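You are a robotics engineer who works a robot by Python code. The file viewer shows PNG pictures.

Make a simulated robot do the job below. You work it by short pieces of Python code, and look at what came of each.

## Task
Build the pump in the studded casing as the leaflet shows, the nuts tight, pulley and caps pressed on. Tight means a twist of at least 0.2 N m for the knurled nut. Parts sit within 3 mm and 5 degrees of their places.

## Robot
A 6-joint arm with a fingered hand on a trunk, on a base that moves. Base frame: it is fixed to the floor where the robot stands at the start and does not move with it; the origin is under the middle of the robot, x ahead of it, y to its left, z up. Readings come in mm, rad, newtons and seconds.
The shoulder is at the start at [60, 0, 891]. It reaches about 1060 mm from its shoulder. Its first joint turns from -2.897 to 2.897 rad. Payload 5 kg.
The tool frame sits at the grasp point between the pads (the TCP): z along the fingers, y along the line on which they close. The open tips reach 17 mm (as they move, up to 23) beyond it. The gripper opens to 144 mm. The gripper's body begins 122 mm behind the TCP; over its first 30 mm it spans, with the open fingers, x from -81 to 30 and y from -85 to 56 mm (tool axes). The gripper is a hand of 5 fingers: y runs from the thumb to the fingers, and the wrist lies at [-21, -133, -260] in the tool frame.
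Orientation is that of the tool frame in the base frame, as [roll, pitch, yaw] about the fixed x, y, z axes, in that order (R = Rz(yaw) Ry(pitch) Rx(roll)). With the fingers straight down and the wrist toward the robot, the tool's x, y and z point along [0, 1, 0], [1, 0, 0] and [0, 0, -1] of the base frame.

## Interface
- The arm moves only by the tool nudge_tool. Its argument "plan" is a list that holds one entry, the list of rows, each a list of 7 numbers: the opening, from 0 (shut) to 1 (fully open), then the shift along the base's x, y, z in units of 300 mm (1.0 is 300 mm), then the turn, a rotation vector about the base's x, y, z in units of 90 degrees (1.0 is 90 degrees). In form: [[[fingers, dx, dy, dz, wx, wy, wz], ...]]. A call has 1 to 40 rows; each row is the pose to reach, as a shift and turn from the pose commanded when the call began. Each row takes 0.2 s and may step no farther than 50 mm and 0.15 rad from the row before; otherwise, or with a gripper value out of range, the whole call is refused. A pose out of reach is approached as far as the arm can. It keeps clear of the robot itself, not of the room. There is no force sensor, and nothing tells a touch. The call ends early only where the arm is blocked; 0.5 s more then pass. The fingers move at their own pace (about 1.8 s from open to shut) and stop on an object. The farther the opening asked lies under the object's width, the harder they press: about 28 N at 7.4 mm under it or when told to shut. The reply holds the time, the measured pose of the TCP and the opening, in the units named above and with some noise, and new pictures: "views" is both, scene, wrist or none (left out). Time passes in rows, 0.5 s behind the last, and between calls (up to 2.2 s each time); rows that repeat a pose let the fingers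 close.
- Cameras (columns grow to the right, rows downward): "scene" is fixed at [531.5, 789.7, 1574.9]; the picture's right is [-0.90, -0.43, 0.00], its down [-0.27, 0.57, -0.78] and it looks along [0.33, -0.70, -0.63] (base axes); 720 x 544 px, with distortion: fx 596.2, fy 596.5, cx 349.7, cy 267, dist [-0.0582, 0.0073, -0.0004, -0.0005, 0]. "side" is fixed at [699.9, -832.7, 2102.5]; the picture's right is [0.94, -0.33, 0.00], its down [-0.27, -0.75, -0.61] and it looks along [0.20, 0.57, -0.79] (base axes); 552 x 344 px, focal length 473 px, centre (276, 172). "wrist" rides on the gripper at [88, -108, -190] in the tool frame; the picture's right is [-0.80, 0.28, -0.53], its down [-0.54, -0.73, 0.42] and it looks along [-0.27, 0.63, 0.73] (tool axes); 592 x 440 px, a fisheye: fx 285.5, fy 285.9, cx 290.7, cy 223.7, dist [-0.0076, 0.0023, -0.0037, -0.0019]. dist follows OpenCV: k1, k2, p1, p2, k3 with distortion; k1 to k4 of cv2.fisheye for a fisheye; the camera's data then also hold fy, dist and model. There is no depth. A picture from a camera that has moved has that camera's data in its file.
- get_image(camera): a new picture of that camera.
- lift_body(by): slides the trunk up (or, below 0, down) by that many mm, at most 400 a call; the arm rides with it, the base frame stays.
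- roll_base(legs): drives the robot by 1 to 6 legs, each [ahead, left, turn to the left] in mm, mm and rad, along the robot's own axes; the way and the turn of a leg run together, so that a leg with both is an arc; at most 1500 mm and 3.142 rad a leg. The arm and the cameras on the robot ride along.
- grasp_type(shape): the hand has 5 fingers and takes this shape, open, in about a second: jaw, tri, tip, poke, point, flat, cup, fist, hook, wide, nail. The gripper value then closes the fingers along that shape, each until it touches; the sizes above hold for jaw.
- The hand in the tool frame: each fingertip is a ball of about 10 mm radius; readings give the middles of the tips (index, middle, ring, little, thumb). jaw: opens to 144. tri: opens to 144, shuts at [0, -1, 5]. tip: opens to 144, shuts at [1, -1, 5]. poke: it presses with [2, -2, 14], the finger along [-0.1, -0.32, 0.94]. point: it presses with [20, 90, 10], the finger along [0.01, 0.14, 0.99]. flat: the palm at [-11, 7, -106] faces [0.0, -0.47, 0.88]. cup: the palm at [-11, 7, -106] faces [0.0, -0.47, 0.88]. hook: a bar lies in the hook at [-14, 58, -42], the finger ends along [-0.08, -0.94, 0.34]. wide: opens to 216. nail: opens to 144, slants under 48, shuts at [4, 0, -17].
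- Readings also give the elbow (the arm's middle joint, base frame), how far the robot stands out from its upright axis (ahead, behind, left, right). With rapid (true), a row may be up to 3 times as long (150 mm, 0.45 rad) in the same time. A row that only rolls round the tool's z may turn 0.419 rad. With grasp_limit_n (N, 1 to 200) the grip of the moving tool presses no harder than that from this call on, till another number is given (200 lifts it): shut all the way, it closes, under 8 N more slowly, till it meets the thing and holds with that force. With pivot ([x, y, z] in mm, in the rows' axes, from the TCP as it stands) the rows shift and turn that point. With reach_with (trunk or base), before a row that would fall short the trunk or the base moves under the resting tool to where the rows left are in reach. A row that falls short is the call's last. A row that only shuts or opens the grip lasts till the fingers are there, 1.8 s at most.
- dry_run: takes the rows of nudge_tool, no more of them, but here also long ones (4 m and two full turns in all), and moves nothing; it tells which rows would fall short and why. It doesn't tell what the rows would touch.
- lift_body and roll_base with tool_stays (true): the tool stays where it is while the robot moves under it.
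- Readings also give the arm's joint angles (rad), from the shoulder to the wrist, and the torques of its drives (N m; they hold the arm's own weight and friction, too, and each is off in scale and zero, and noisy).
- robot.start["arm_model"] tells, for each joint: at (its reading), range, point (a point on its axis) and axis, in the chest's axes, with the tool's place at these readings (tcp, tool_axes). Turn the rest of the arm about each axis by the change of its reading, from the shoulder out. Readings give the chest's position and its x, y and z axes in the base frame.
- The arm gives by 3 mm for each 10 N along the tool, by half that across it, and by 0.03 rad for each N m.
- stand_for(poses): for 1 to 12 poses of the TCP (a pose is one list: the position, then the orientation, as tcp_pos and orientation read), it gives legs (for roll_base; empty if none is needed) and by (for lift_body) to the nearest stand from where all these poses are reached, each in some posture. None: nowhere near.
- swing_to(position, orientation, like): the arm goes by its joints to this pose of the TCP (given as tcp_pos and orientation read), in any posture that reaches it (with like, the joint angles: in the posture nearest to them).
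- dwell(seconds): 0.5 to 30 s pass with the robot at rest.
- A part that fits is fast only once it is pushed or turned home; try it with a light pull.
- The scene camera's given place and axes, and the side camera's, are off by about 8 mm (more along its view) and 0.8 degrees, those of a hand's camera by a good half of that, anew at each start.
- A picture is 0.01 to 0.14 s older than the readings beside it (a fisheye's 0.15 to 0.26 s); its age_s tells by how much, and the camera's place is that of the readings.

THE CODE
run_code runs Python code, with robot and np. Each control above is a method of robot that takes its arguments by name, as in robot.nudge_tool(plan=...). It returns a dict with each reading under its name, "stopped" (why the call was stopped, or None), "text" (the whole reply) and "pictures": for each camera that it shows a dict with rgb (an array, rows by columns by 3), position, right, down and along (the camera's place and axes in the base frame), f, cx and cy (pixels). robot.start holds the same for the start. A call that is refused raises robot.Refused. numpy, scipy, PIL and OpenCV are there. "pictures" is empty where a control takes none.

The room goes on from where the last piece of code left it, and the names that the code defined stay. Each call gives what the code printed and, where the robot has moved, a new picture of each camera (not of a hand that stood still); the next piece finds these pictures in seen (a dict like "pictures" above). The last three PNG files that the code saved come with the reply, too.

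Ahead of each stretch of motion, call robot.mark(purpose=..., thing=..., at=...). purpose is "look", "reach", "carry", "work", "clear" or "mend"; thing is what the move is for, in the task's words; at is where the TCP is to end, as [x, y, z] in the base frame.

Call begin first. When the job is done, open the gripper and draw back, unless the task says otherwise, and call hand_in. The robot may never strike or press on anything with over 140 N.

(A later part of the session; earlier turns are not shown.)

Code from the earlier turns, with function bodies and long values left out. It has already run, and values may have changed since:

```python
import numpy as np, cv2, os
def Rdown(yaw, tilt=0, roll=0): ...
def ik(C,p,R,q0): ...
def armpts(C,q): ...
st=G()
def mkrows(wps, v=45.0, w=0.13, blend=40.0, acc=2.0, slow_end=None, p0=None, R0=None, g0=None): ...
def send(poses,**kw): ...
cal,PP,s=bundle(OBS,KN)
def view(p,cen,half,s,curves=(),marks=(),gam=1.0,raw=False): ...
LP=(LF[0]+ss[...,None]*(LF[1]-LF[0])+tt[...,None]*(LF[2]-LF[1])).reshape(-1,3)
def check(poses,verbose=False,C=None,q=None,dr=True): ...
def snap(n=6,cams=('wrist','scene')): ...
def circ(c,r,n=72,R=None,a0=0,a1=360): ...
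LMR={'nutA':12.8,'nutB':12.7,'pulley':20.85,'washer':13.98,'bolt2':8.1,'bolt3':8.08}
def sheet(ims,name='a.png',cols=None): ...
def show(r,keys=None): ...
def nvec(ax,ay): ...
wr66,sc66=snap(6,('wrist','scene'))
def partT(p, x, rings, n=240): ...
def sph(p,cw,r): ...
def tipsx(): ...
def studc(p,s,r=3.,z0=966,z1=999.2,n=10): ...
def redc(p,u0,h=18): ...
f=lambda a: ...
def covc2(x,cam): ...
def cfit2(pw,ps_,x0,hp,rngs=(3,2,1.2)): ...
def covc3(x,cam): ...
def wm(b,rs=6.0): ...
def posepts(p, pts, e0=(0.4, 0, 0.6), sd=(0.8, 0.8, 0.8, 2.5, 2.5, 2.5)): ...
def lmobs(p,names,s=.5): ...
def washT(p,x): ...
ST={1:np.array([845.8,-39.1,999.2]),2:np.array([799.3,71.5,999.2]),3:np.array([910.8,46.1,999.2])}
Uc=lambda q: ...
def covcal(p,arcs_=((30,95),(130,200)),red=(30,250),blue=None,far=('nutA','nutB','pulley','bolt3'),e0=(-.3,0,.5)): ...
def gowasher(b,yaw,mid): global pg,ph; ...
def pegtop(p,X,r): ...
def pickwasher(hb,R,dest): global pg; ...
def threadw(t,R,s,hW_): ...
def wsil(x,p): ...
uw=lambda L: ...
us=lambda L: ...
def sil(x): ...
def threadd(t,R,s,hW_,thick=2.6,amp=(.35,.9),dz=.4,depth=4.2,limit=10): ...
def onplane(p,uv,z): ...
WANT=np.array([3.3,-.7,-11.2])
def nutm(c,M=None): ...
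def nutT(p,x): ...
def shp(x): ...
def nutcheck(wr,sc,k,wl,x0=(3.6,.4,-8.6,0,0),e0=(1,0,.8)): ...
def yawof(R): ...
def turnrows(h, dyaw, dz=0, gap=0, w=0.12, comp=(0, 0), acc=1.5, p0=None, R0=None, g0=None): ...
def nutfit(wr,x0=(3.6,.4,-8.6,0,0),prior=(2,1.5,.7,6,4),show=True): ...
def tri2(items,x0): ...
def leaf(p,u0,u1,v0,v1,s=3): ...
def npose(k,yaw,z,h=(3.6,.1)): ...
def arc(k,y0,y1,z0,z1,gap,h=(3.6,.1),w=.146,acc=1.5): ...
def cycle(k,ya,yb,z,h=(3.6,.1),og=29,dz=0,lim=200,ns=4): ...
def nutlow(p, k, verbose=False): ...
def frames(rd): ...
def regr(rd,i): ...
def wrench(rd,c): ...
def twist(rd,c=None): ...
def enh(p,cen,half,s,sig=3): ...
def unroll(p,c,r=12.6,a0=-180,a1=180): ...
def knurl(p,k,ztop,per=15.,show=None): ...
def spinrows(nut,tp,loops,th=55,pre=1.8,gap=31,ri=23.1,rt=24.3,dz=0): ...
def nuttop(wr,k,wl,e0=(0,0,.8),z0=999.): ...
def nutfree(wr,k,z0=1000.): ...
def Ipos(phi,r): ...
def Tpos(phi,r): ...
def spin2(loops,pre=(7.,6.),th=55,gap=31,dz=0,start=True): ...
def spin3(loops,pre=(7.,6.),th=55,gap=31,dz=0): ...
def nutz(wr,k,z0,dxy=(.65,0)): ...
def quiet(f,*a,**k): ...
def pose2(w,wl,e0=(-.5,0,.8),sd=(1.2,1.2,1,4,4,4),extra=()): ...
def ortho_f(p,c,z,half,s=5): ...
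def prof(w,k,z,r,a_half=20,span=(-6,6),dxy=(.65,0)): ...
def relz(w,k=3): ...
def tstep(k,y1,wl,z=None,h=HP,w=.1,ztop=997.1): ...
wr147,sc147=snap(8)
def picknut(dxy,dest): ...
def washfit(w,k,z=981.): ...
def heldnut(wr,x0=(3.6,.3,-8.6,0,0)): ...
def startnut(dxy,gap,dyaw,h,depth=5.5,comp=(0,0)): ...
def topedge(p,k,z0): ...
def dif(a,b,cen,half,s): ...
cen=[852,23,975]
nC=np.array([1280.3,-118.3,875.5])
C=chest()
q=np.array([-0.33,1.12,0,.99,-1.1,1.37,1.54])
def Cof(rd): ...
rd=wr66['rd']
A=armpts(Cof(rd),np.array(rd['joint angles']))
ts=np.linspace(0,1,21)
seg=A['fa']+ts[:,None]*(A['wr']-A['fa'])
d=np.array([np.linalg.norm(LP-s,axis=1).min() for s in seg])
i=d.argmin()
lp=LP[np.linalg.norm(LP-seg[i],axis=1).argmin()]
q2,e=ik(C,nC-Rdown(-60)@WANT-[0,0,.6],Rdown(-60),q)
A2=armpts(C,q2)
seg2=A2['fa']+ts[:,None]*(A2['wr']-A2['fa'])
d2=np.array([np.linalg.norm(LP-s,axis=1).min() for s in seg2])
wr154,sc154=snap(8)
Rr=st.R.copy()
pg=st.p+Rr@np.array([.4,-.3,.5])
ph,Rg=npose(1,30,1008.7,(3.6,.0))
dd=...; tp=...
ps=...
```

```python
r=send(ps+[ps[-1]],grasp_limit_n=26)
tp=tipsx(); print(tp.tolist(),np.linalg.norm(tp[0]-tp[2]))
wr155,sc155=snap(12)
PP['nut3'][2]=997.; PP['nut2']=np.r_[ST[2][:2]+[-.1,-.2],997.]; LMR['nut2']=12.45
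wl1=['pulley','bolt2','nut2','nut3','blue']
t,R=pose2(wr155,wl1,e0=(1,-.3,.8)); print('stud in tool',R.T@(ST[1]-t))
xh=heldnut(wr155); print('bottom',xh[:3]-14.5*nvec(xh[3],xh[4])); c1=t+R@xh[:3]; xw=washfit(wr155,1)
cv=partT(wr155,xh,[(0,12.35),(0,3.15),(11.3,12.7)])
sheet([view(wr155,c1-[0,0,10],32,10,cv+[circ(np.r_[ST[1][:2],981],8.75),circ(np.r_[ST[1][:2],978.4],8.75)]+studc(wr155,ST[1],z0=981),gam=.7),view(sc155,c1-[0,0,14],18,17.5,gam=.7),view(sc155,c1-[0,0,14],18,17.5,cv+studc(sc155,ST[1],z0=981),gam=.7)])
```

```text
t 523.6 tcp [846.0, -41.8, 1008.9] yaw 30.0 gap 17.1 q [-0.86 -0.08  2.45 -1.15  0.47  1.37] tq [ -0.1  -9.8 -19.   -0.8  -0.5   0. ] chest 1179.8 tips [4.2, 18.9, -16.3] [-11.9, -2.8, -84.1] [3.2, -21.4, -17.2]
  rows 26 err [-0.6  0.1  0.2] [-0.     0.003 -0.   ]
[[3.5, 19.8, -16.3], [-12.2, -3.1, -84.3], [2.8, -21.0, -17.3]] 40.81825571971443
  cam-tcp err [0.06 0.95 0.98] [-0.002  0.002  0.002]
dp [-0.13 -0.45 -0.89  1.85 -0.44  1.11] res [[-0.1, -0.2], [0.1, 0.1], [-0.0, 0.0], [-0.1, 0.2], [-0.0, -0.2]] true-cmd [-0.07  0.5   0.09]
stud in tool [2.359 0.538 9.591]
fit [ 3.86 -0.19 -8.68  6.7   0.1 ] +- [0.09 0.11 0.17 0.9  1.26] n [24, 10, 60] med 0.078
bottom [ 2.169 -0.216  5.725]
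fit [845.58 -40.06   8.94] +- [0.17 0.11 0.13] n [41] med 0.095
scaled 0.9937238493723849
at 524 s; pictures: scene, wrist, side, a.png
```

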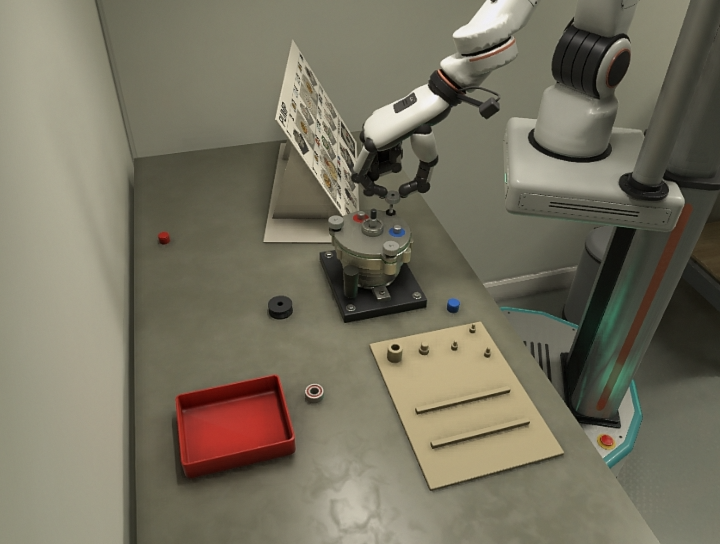

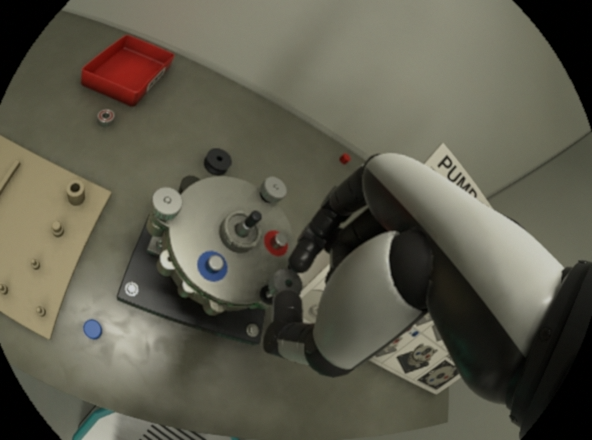

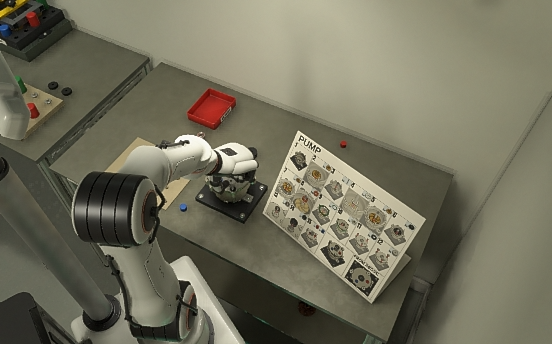

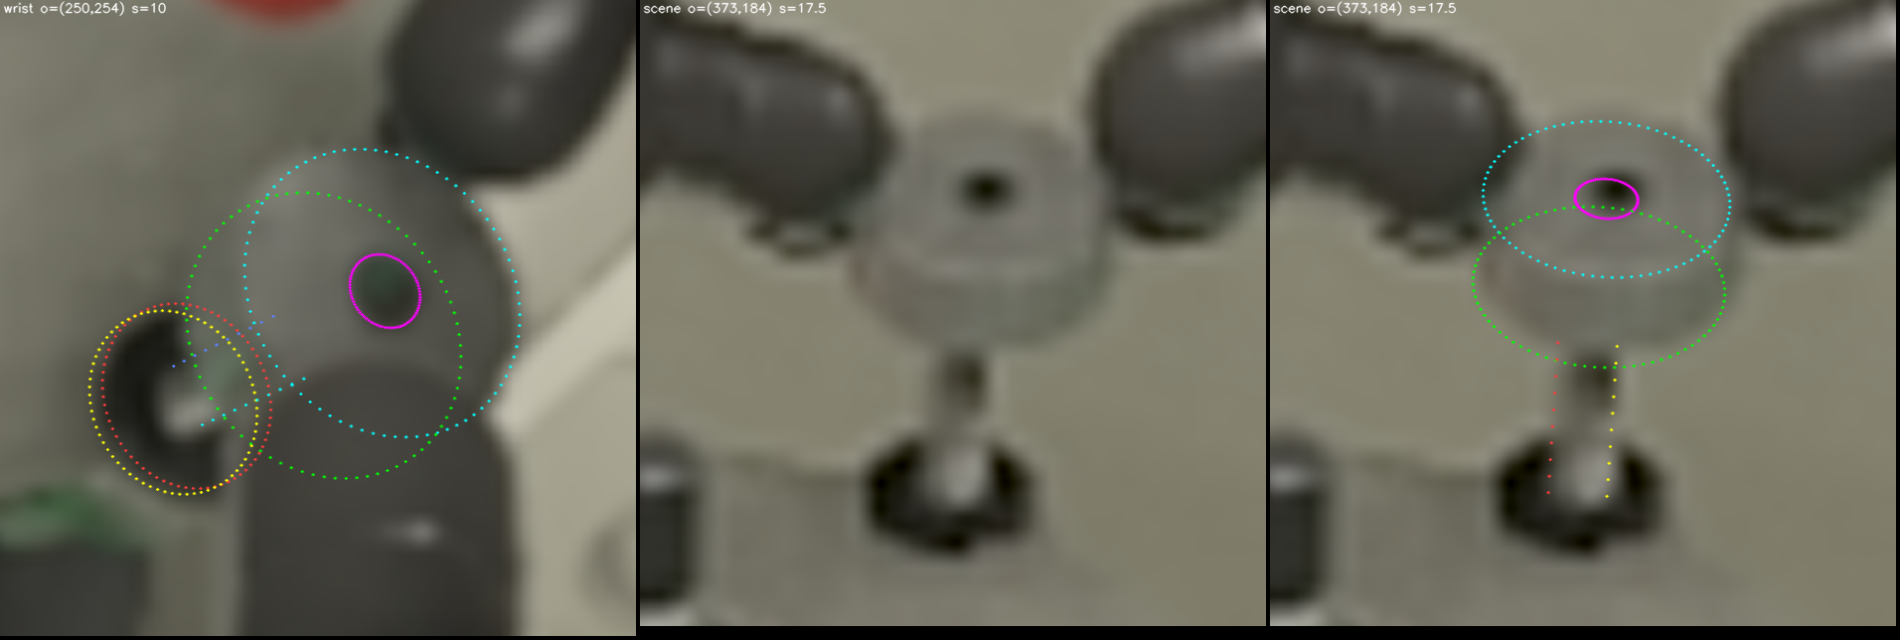

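```python
cmp_=(Rdown(14)@np.array([-1.6,0,0]))[:2]+[-.3,.3]
r=startnut((-.1,1.05),3.85,-16,(2.2,-.2),comp=tuple(cmp_),depth=5.0)
wr156,sc156=snap(10)
t,R=pose2(wr156,wl1,e0=(.5,0,1)); print('stud in tool',R.T@(ST[1]-t)); xh=heldnut(wr156); c1=t+R@xh[:3]; print(c1)
cv=partT(wr156,xh,[(0,12.35),(0,3.15),(11.3,12.7)])
sheet([view(wr156,c1-[0,0,10],32,10,cv+[circ(np.r_[ST[1][:2],981],8.75)],gam=.7),view(sc156,c1-[0,0,10],18,17.5,gam=.7)])
```

```text
t 526.0 tcp [848.0, -42.2, 999.3] yaw 14.0 gap 17.1 q [-0.95 -0.    2.4  -1.22  0.71  1.61] tq [ -0.5 -10.9 -17.3  -1.2   0.1   0. ] chest 1179.8 tips [4.2, 18.9, -16.3] [-11.9, -2.8, -84.1] [3.2, -21.4, -17.2]
  rows 10 err [ 0.9  0.8 -0.9] [-0.001 -0.001  0.001]
[[3.4, 19.3, -15.8], [-11.6, -3.0, -83.8], [3.2, -21.0, -16.8]] 40.3 F [-0.2 -0.1 -0.5]
  cam-tcp err [0.57 1.2  1.42] [-0.001  0.002  0.004]
dp [-0.5  -0.78 -0.77  1.93 -0.07  4.  ] res [[-0.2, -0.2], [-0.0, -0.0], [0.1, 0.0], [-0.1, 0.2], [0.1, 0.0]] true-cmd [0.08 0.42 0.65]
stud in tool [ 3.713 -0.464  1.606]
fit [ 3.66 -0.22 -8.66  3.86 -4.05] +- [0.1  0.12 0.13 0.87 1.46] n [23, 11, 39] med 0.067
[ 846.068  -39.104 1009.462]
at 526 s; pictures: scene, wrist, side, a.png
```

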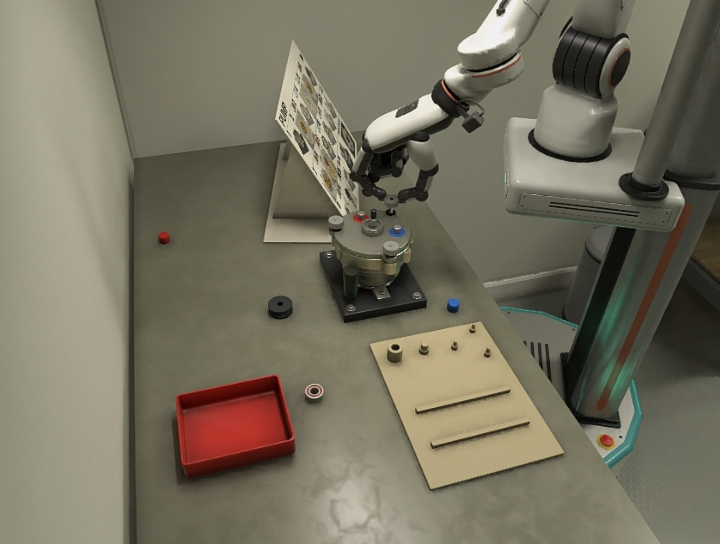

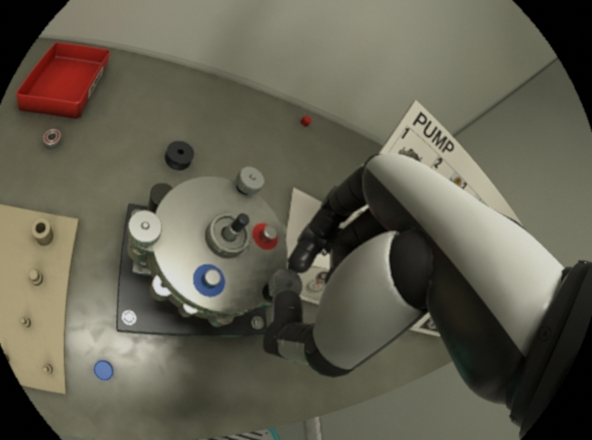

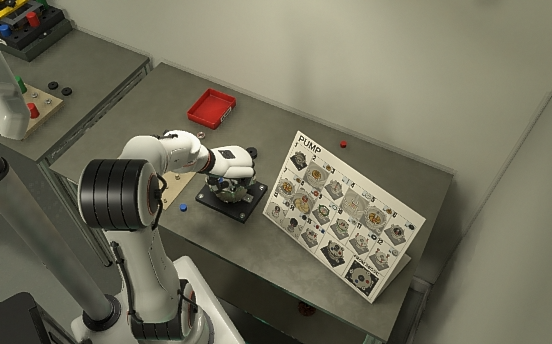

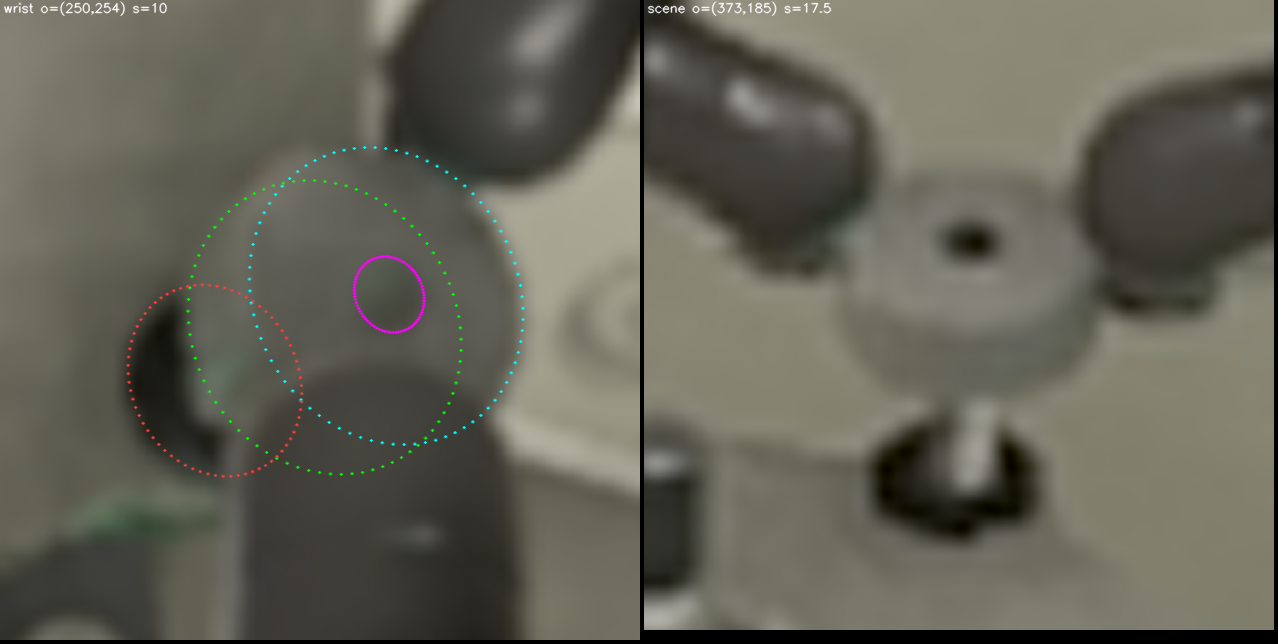

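```python
Rr=st.R.copy(); p1=st.p+Rr@np.array([-.2,-.2,0])+[0,0,-10.6]
ps=mkrows([(p1,Rr,0)],v=2.0,acc=1)
r=send(ps,grasp_limit_n=26); tp=tipsx(); print(tp.tolist(),np.linalg.norm(tp[0]-tp[2]).round(1),'F',(st.R.T@twist(r)[0][:3]).round(1))
if 37<np.linalg.norm(tp[0]-tp[2])<45:
    ps=turnrows((3.7,-.3),-21,dz=-.2,w=.08,comp=(-.6,.3),acc=1)
    r=send(ps+[ps[-1]]); tp=tipsx(); print(tp.tolist(),np.linalg.norm(tp[0]-tp[2]).round(1),'F',(st.R.T@twist(r)[0][:3]).round(1))
wr157,sc157=snap(10)
t,R=pose2(wr157,wl1,e0=(1,0,2)); print('stud in tool',R.T@(ST[1]-t)); xh=heldnut(wr157); c1=t+R@xh[:3]; print(c1,nutlow(sc157,1),topedge(sc157,1,1000.5))
cv=partT(wr157,xh,[(0,12.35),(0,3.15),(11.3,12.7)])
sheet([view(wr157,c1-[0,0,10],32,10,cv+[circ(np.r_[ST[1][:2],981],8.75)],gam=.7),view(sc157,c1-[0,0,10],18,17.5,gam=.7)])
```

```text
t 527.4 tcp [847.6, -43.8, 991.5] yaw 14.0 gap 17.0 q [-0.95  0.01  2.4  -1.25  0.7   1.66] tq [  0.6  -9.9 -16.9  -1.2  -0.1   0. ] chest 1179.9 tips [4.2, 18.9, -16.3] [-11.9, -2.8, -84.1] [3.2, -21.4, -17.2]
  rows 7 err [ 0.6 -0.6  1.9] [ 0.    -0.001  0.001]
[[3.6, 19.5, -16.4], [-12.4, -3.0, -84.4], [3.4, -20.8, -17.4]] 40.3 F [1.1 2.8 3.6]
t 528.9 tcp [845.6, -43.3, 992.5] yaw -7.1 gap 17.1 q [-1.02  0.12  2.28 -1.18  1.    1.8 ] tq [ -1.3 -10.4 -13.9  -0.8   0.1  -0.2] chest 1179.9 tips [4.2, 18.9, -16.3] [-11.9, -2.8, -84.1] [3.2, -21.4, -17.2]
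  rows 7 err [ 0.6 -0.2  3.1] [ 0.001 -0.006 -0.002]
[[3.6, 19.7, -16.6], [-12.3, -2.5, -84.6], [2.7, -20.5, -17.6]] 40.2 F [-0.9 -2.6  3.4]
  cam-tcp err [0.66 1.13 1.82] [ 0.003 -0.006 -0.001]
dp [ 0.64 -1.66 -0.82  1.57  0.49 21.63] res [[-0.3, -0.1], [-0.1, 0.2], [0.2, -0.1], [-0.1, 0.2], [0.2, -0.2]] true-cmd [ 1.3  -0.53  1.  ]
stud in tool [ 4.536 -0.93  -8.83 ]
fit [ 3.39 -0.21 -8.64  1.   -7.49] +- [0.17 0.16 0.18 1.5  1.87] n [23, 14, 41] med 0.097
[846.401 -40.317 999.002] (np.float64(989.25), np.float64(982.27)) 998.95
at 529 s; pictures: scene, wrist, side, a.png
```

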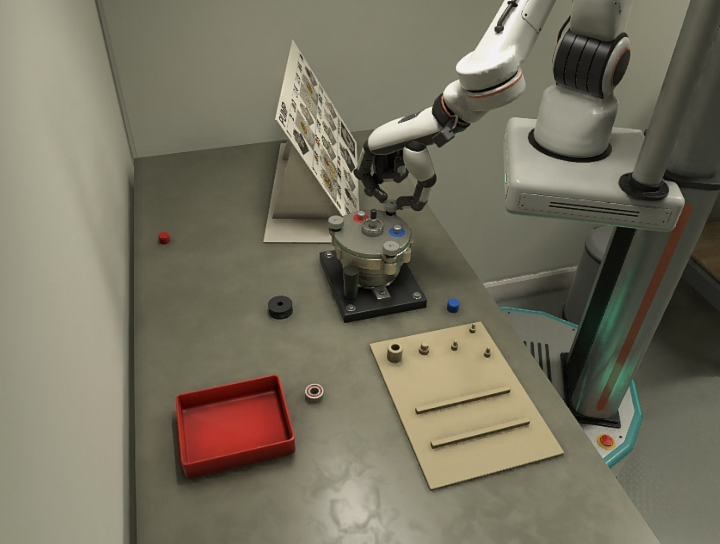

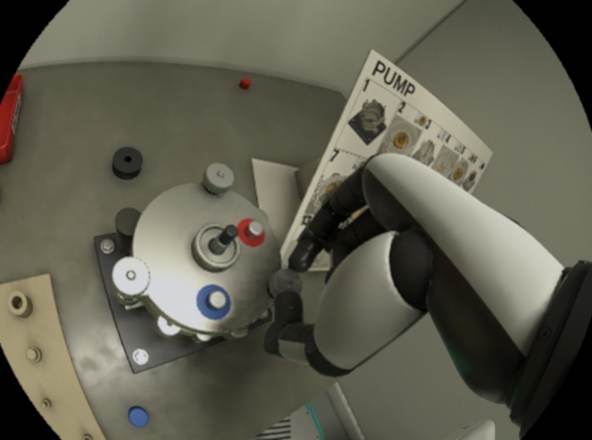

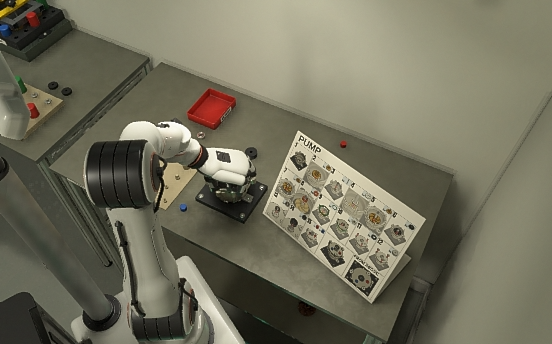

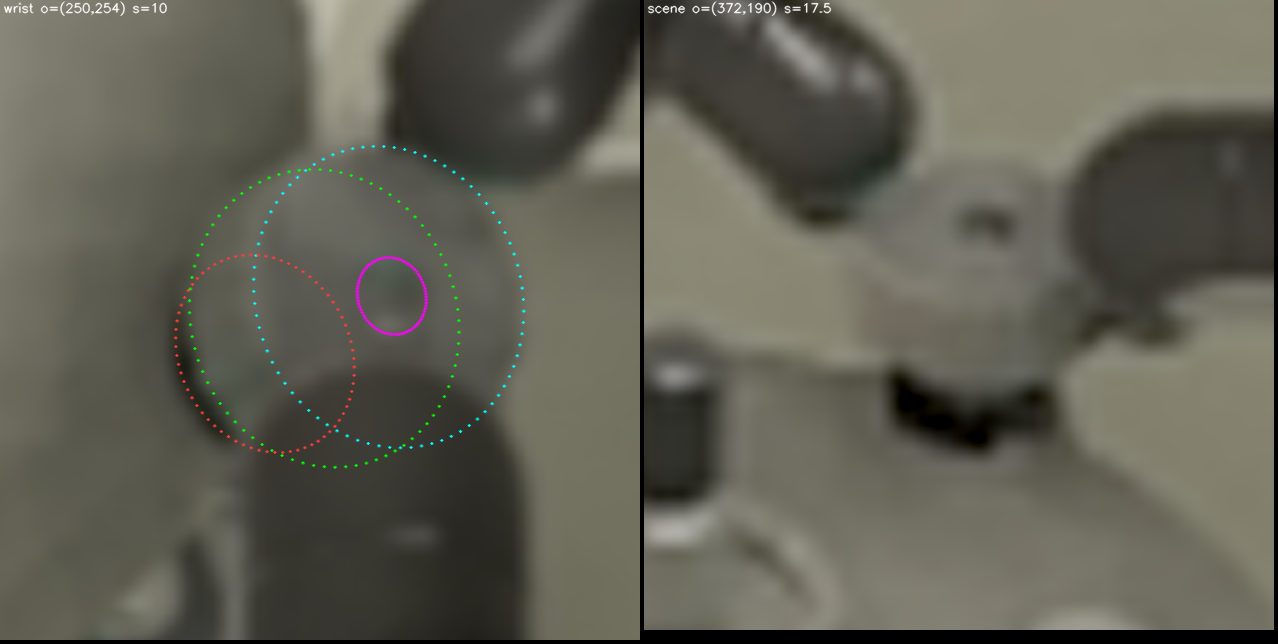

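```python
Rr=st.R.copy(); p0=st.p.copy(); p1=p0+Rr@np.array([.6,-.3,0]); p2=p1.copy(); p2[2]=976.3
ps=[(p0,Rr,31)]+mkrows([(p1+[0,0,-1],Rr,31),(p2,Rr,31)],v=5,acc=1,blend=1,g0=31)
r=send(ps+[ps[-1]]); tp=tipsx(); print(tp.tolist(),'F',(st.R.T@twist(r)[0][:3]).round(1))
wr158,sc158=snap(12)
t,R=pose2(wr158,wl1,e0=(1,0,.8)); print('stud in tool',R.T@(ST[1]-t)); xb,cb=nutfree(wr158,1,1000.4); print(nutlow(sc158,1))
sheet([view(wr158,(295,280),30,10,cb,gam=.7),view(sc158,np.r_[ST[1][:2],990],18,17,gam=.7),view(sc158,np.r_[ST[1][:2],990],18,17,nutm(np.r_[ST[1][:2],1000.5]),gam=.7)])
```

```text
t 531.1 tcp [847.2, -43.4, 976.5] yaw -7.2 gap 31.3 q [-1.02  0.15  2.28 -1.19  0.98  1.84] tq [ -0.2 -13.  -15.1  -1.3   0.4  -0. ] chest 1179.8 tips [3.0, 25.9, -16.1] [-12.1, -5.2, -66.8] [3.4, -26.5, -16.5]
  rows 6 err [ 2.4 -0.9  0.2] [-0.    -0.004 -0.003]
[[2.8, 27.1, -16.7], [-12.1, -4.3, -67.7], [3.3, -26.4, -17.7]] F [-0.6 -0.6 -1. ]
  cam-tcp err [ 1.75  1.78 -0.39] [ 0.002 -0.003  0.002]
dp [ 0.15 -1.41  0.01  0.31 -1.28  1.67] res [[-0.1, -0.1], [-0.1, 0.1], [0.0, -0.1], [0.0, 0.2], [0.2, -0.3]] true-cmd [ 1.9   0.38 -0.39]
stud in tool [  2.965  -1.153 -23.282]
fit [999.92   0.45   0.05   3.94   1.83  13.08  10.32] +- [1.19 0.67 0.68 1.67 1.09 0.13 0.35] n [88, 29] med 0.16
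(np.float64(989.44), np.float64(982.27))
at 531 s; pictures: scene, wrist, side, a.png
```

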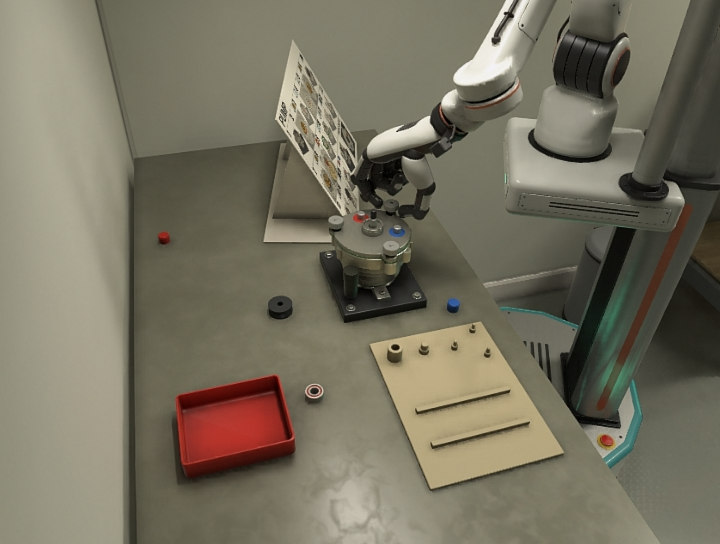

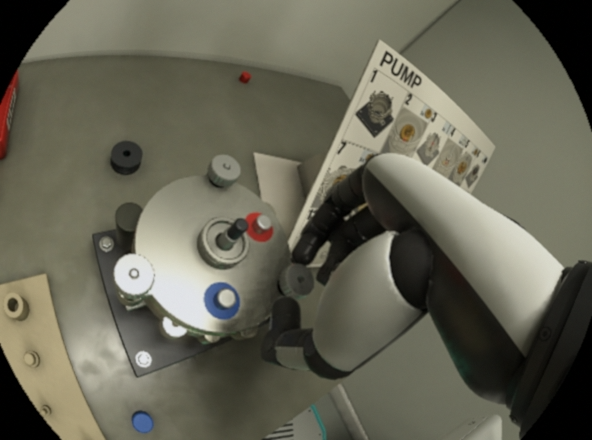

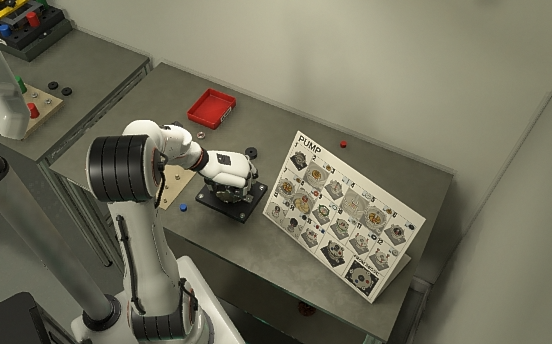

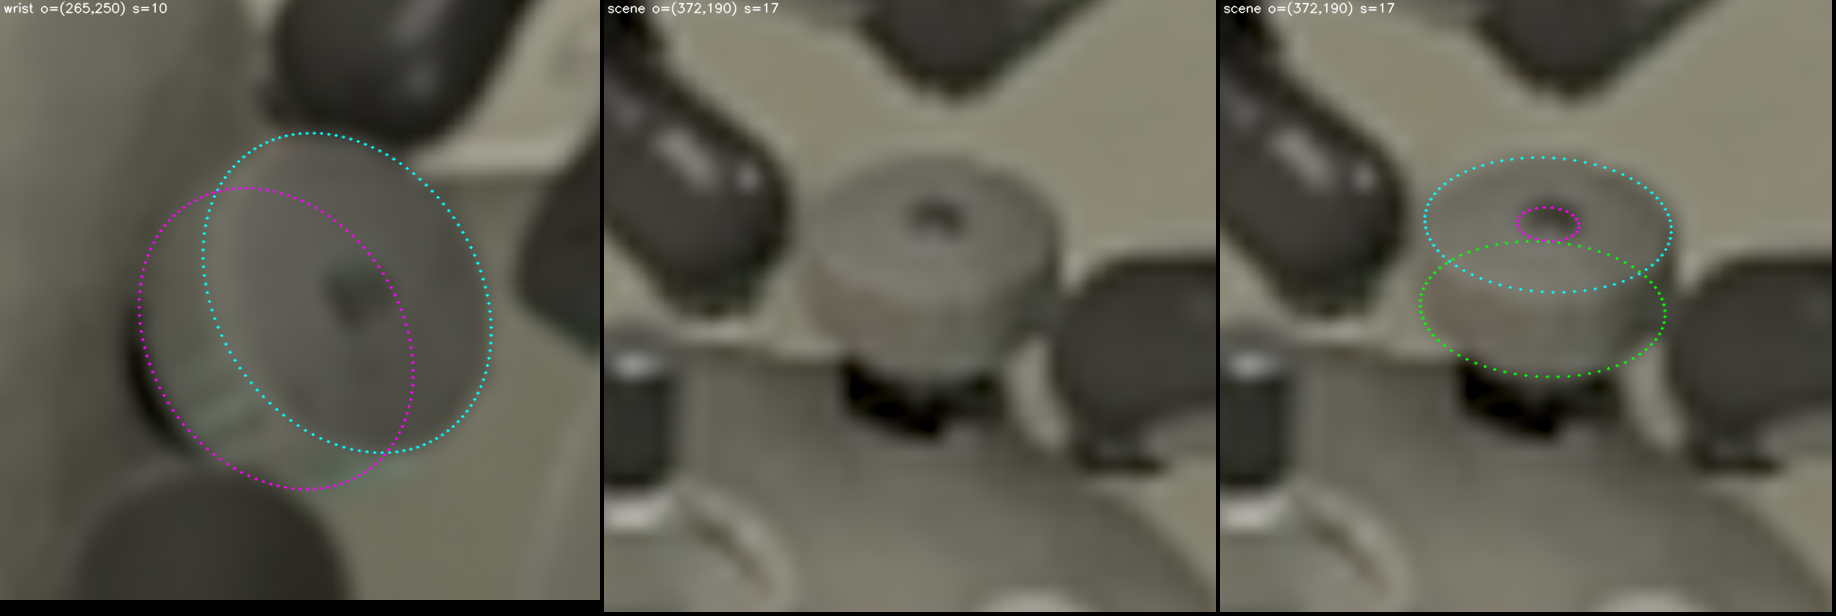

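```python
pC,RC=st.p.copy(),st.R.copy(); nutC_=np.array([3.0,-.8])
def spin4(loops,pre=(7.5,6.5),th=(41,66),gap=31,dz=0):
    F=[(1,-.5),(.62,.8),(.21,1),(-.21,1),(-.62,.8),(-1,-.05)]; m=(th[0]-th[1])/2; hw=(th[0]+th[1])/2
    I=lambda f,e:Ipos(m+f*hw,23-pre[0]*max(e,-.1)); T=lambda f,e:Tpos(-m+f*hw,23.8-pre[1]*max(e,-.1))
    P=[I(.25,.55)]+[I(*a) for a in F[3:]]
    for l in range(loops):
        P.append((P[-1]+T(*F[0]))/2); P+=[T(*a) for a in F]
        P.append((P[-1]+I(*F[0]))/2); P+=[I(*a) for a in (F if l<loops-1 else F[:4])]
    P+=[I(-.25,0),pC+RC@np.r_[nutC_-[3.25,-.25],0]]
    return [(p+[0,0,dz*i/len(P)],RC,gap) for i,p in enumerate(P)]
ps=spin4(5,dz=-.3); check(ps); print([((p-pC)@RC)[:2].round(0).tolist() for p,_,_ in ps[:20]])
r=send(ps+[ps[-1]]); pC[2]=st.p[2]; print(tipsx().tolist())
wr159,sc159=snap(12); print(nutlow(sc159,1),topedge(sc159,1,998.5),topedge(sc158,1,1000.5))
sheet([view(wr159,(295,280),30,10,gam=.7),view(sc159,np.r_[ST[1][:2],990],18,17,gam=.7)])
```

```text
n 74 min clear [242  44 388] max dq 0.05 min|q6| 0.93 q end [-1.02  0.15  0.    2.29 -1.19  0.97  1.84]
every row is in reach
[[0.0, -8.0], [-6.0, -13.0], [-12.0, -15.0], [-22.0, -18.0], [-22.0, -1.0], [-23.0, 16.0], [-14.0, 13.0], [-7.0, 10.0], [-1.0, 9.0], [6.0, 9.0], [16.0, 8.0], [15.0, -1.0], [15.0, -9.0], [6.0, -11.0], [-1.0, -12.0], [-6.0, -13.0], [-12.0, -15.0], [-22.0, -18.0], [-22.0, -1.0], [-23.0, 16.0]]
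t 539.5 tcp [846.5, -27.0, 978.2] yaw -7.2 gap 31.3 q [-1.03  0.18  2.24 -1.18  0.99  1.83] tq [ -1.3 -13.7 -14.9  -1.2   0.2   0. ] chest 1179.8 tips [3.0, 25.9, -16.1] [-12.1, -5.2, -66.8] [2.5, -26.1, -18.3]
  rows 40 err [0.5 0.1 2.1] [-0.001 -0.002 -0.004]
t 547.0 tcp [844.3, -42.5, 975.9] yaw -7.1 gap 29.3 q [-1.03  0.15  2.29 -1.19  0.98  1.85] tq [ -1.6 -12.9 -15.   -1.3   0.2   0. ] chest 1179.8 tips [4.0, 23.1, -16.6] [-12.1, -5.2, -66.8] [3.4, -26.8, -18.1]
  rows 35 err [ 0.1  0.2 -0.1] [-0.001  0.001 -0.002]
[[3.6, 23.5, -17.0], [-12.0, -4.8, -67.0], [3.4, -26.8, -18.0]]
  cam-tcp err [0.63 0.42 0.99] [-0.001 -0.001 -0.001]
(np.float64(986.92), np.float64(982.11)) 996.9 998.9
at 547 s; pictures: scene, wrist, side, a.png
```

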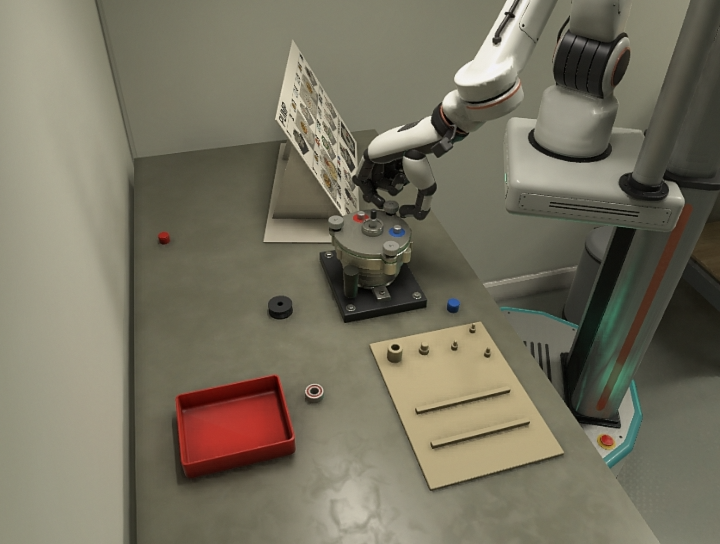

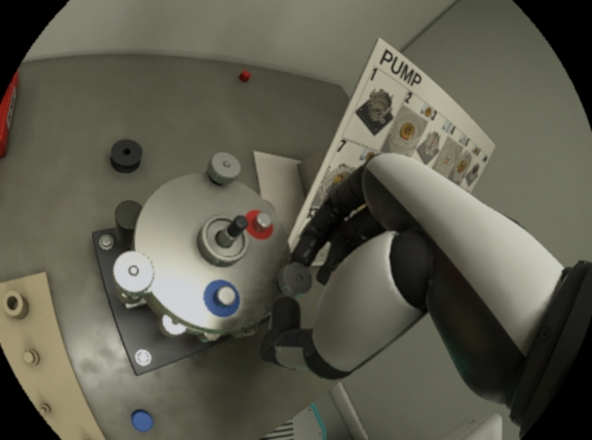

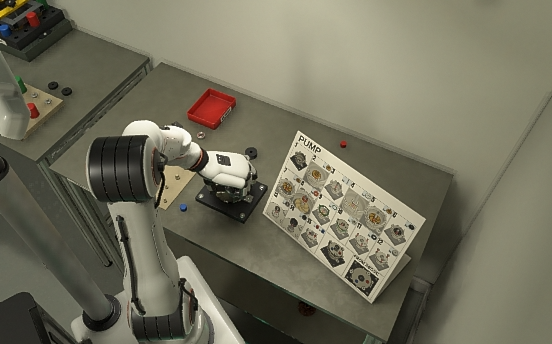

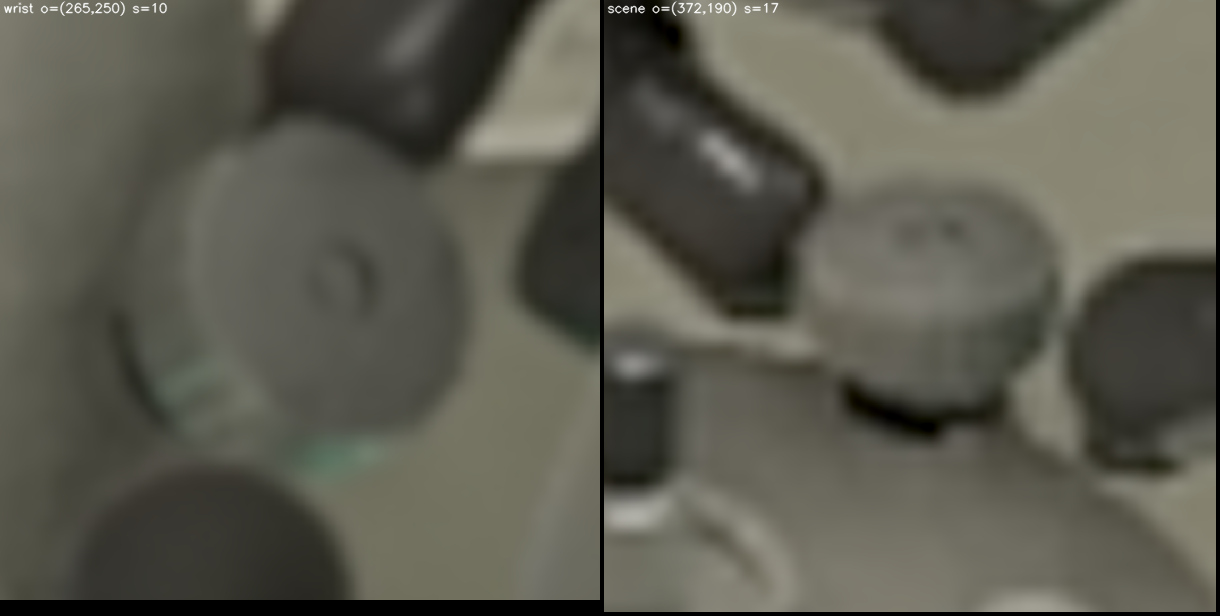

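```python
ps=spin4(2,dz=-.2)
r=send(ps+[ps[-1]]); pC[2]=st.p[2]; print(tipsx().tolist())
wr160,sc160=snap(12); print([nutlow(sc160,k) for k in (1,2,3)],[topedge(sc160,k,997) for k in (1,2,3)])
sheet([view(wr160,(295,280),30,10,gam=.7),view(sc160,np.r_[ST[1][:2],990],18,17,gam=.7),dif(sc159,sc160,cen,(48,40),7.5)])
```

```text
t 554.1 tcp [846.5, -43.8, 975.7] yaw -7.1 gap 28.9 q [-1.02  0.15  2.29 -1.19  0.98  1.85] tq [ -0.9 -12.8 -15.1  -1.4   0.4   0.1] chest 1179.8 tips [4.0, 23.1, -16.6] [-12.1, -5.2, -66.8] [3.4, -26.8, -18.1]
  rows 33 err [ 2.3 -1.1 -0.1] [-0.001  0.001 -0.002]
[[3.6, 23.5, -17.2], [-12.0, -4.8, -67.2], [3.4, -26.8, -18.2]]
  cam-tcp err [1.4  0.74 1.96] [-0.    -0.002  0.002]
[(np.float64(986.08), np.float64(981.67)), (np.float64(985.99), np.float64(981.63)), (np.float64(986.2), np.float64(981.2))] [np.float64(996.15), np.float64(996.6), np.float64(996.65)]
scaled 0.977366255144033
at 554 s; pictures: scene, wrist, side, a.png
```

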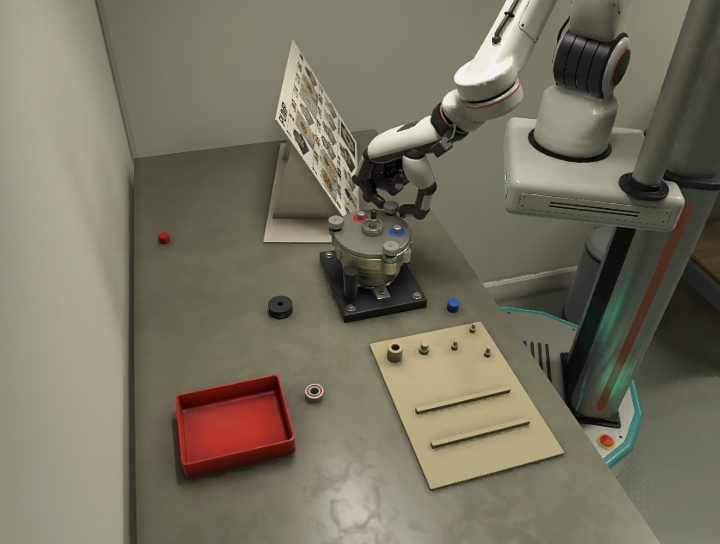

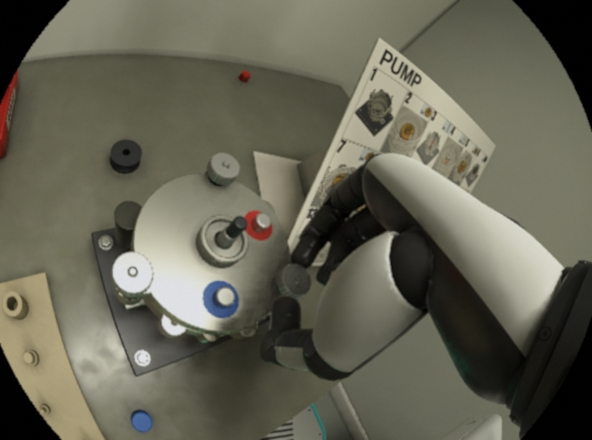

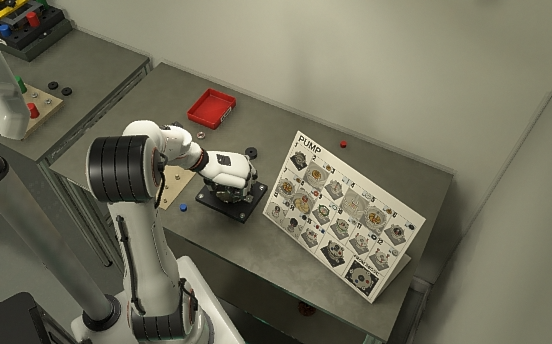

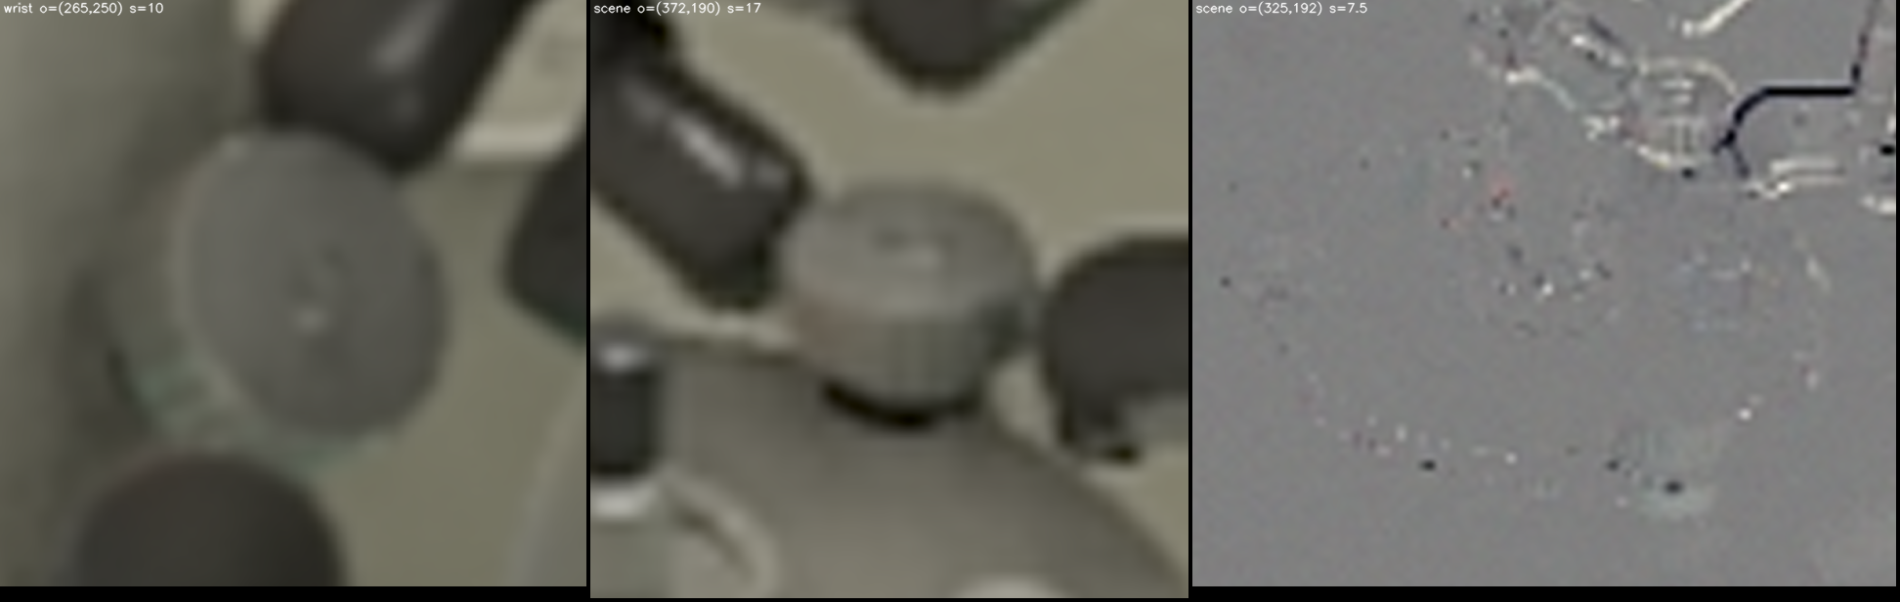

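```python
HT=(0.,2.3); zG=997.3
pT,RT=npose(1,18,zG,HT)
robot.mark(purpose="reach",thing="knurled nut",at=list(pT))
up=mkrows([(st.p+[0,0,25],None,34),(pT+[0,0,34],Rdown(2),44)],v=22,blend=10,acc=1.5)
r=send(up)
r=robot.grasp_type(shape='tri'); st.gap=144; st.last=r; show(r)
ps=mkrows([(pT+[0,0,30],RT,40),(pT,RT,36)],v=10,blend=6,acc=1.5,slow_end=(8,6)); check(ps); print([(p.round(0).tolist(),round(g)) for p,_,g in ps])
r=send(ps+[ps[-1]]); print(tipsx().tolist(),'F',(st.R.T@twist(r)[0][:3]).round(1))
wr161,sc161=snap(12)
t,R=pose2(wr161,['pulley','bolt2','nut2','nut3','blue'],e0=(.5,0,.6)); print('stud in tool',R.T@(ST[1]-t),t)
n1=np.r_[ST[1][:2],997.]
sheet([view(wr161,n1,36,8,nutm(n1)[:2],gam=.7),view(sc161,n1,30,10,gam=.7)])
```

```text
t 555.5 tcp [842.3, -39.4, 1033.0] yaw 2.0 gap 42.3 q [-1.01 -0.01  2.3  -1.14  0.98  1.58] tq [  0.4 -10.9 -17.5  -1.6  -0.1   0. ] chest 1179.8 tips [1.8, 32.0, -15.7] [-12.1, -5.2, -66.8] [2.4, -33.6, -18.2]
  rows 5 err [-0.3  0.1  1.7] [-0.003 -0.002  0.   ]
t 556.4 tcp [843.6, -40.5, 1032.5] yaw 2.0 gap 133.3 q [-1.01 -0.01  2.3  -1.14  0.97  1.59] tq [ -1.  -11.  -18.3  -1.6   0.   -0. ] chest 1179.8 tips [12.1, 77.4, 6.0] [-11.2, 74.1, 5.5] [1.7, -81.2, 3.0]
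n 11 min clear [257  73 395] max dq 0.05 min|q6| 0.66 q end [-0.94 -0.01  0.    2.41 -1.23  0.66  1.6 ]
every row is in reach
[([843.0, -39.0, 1031.0], 138), ([843.0, -39.0, 1030.0], 123), ([843.0, -39.0, 1030.0], 105), ([843.0, -39.0, 1029.0], 88), ([843.0, -39.0, 1028.0], 71), ([843.0, -39.0, 1026.0], 54), ([843.0, -39.0, 1021.0], 39), ([843.0, -39.0, 1012.0], 38), ([843.0, -39.0, 1004.0], 37), ([843.0, -39.0, 999.0], 36), ([843.0, -39.0, 997.0], 36)]
t 560.2 tcp [842.5, -38.2, 997.0] yaw 17.5 gap 35.5 q [-0.95 -0.01  2.41 -1.23  0.66  1.61] tq [ -0.2 -11.5 -16.9  -1.2   0.   -0. ] chest 1179.8 tips [11.2, 27.6, 5.5] [-13.8, 26.6, 5.9] [-0.6, -29.3, 4.1]
  rows 12 err [-0.1  1.3 -0.3] [-0.003  0.002 -0.009]
[[11.3, 28.3, 5.3], [-13.7, 27.5, 5.3], [0.1, -27.9, 3.3]] F [-0.6 -0.7 -1.5]
  cam-tcp err [ 0.67  1.39 -0.31] [-0.001  0.002 -0.005]
dp [-0.54 -1.35 -0.92  1.52 -1.48  0.98] res [[-0.0, -0.1], [-0.1, -0.1], [0.0, 0.1], [-0.1, 0.2], [0.1, -0.1]] true-cmd [ 0.14  0.04 -1.23]
stud in tool [-0.616  3.003 -3.133] [842.749 -39.429 996.07 ]
at 560 s; pictures: scene, wrist, side, a.png
```

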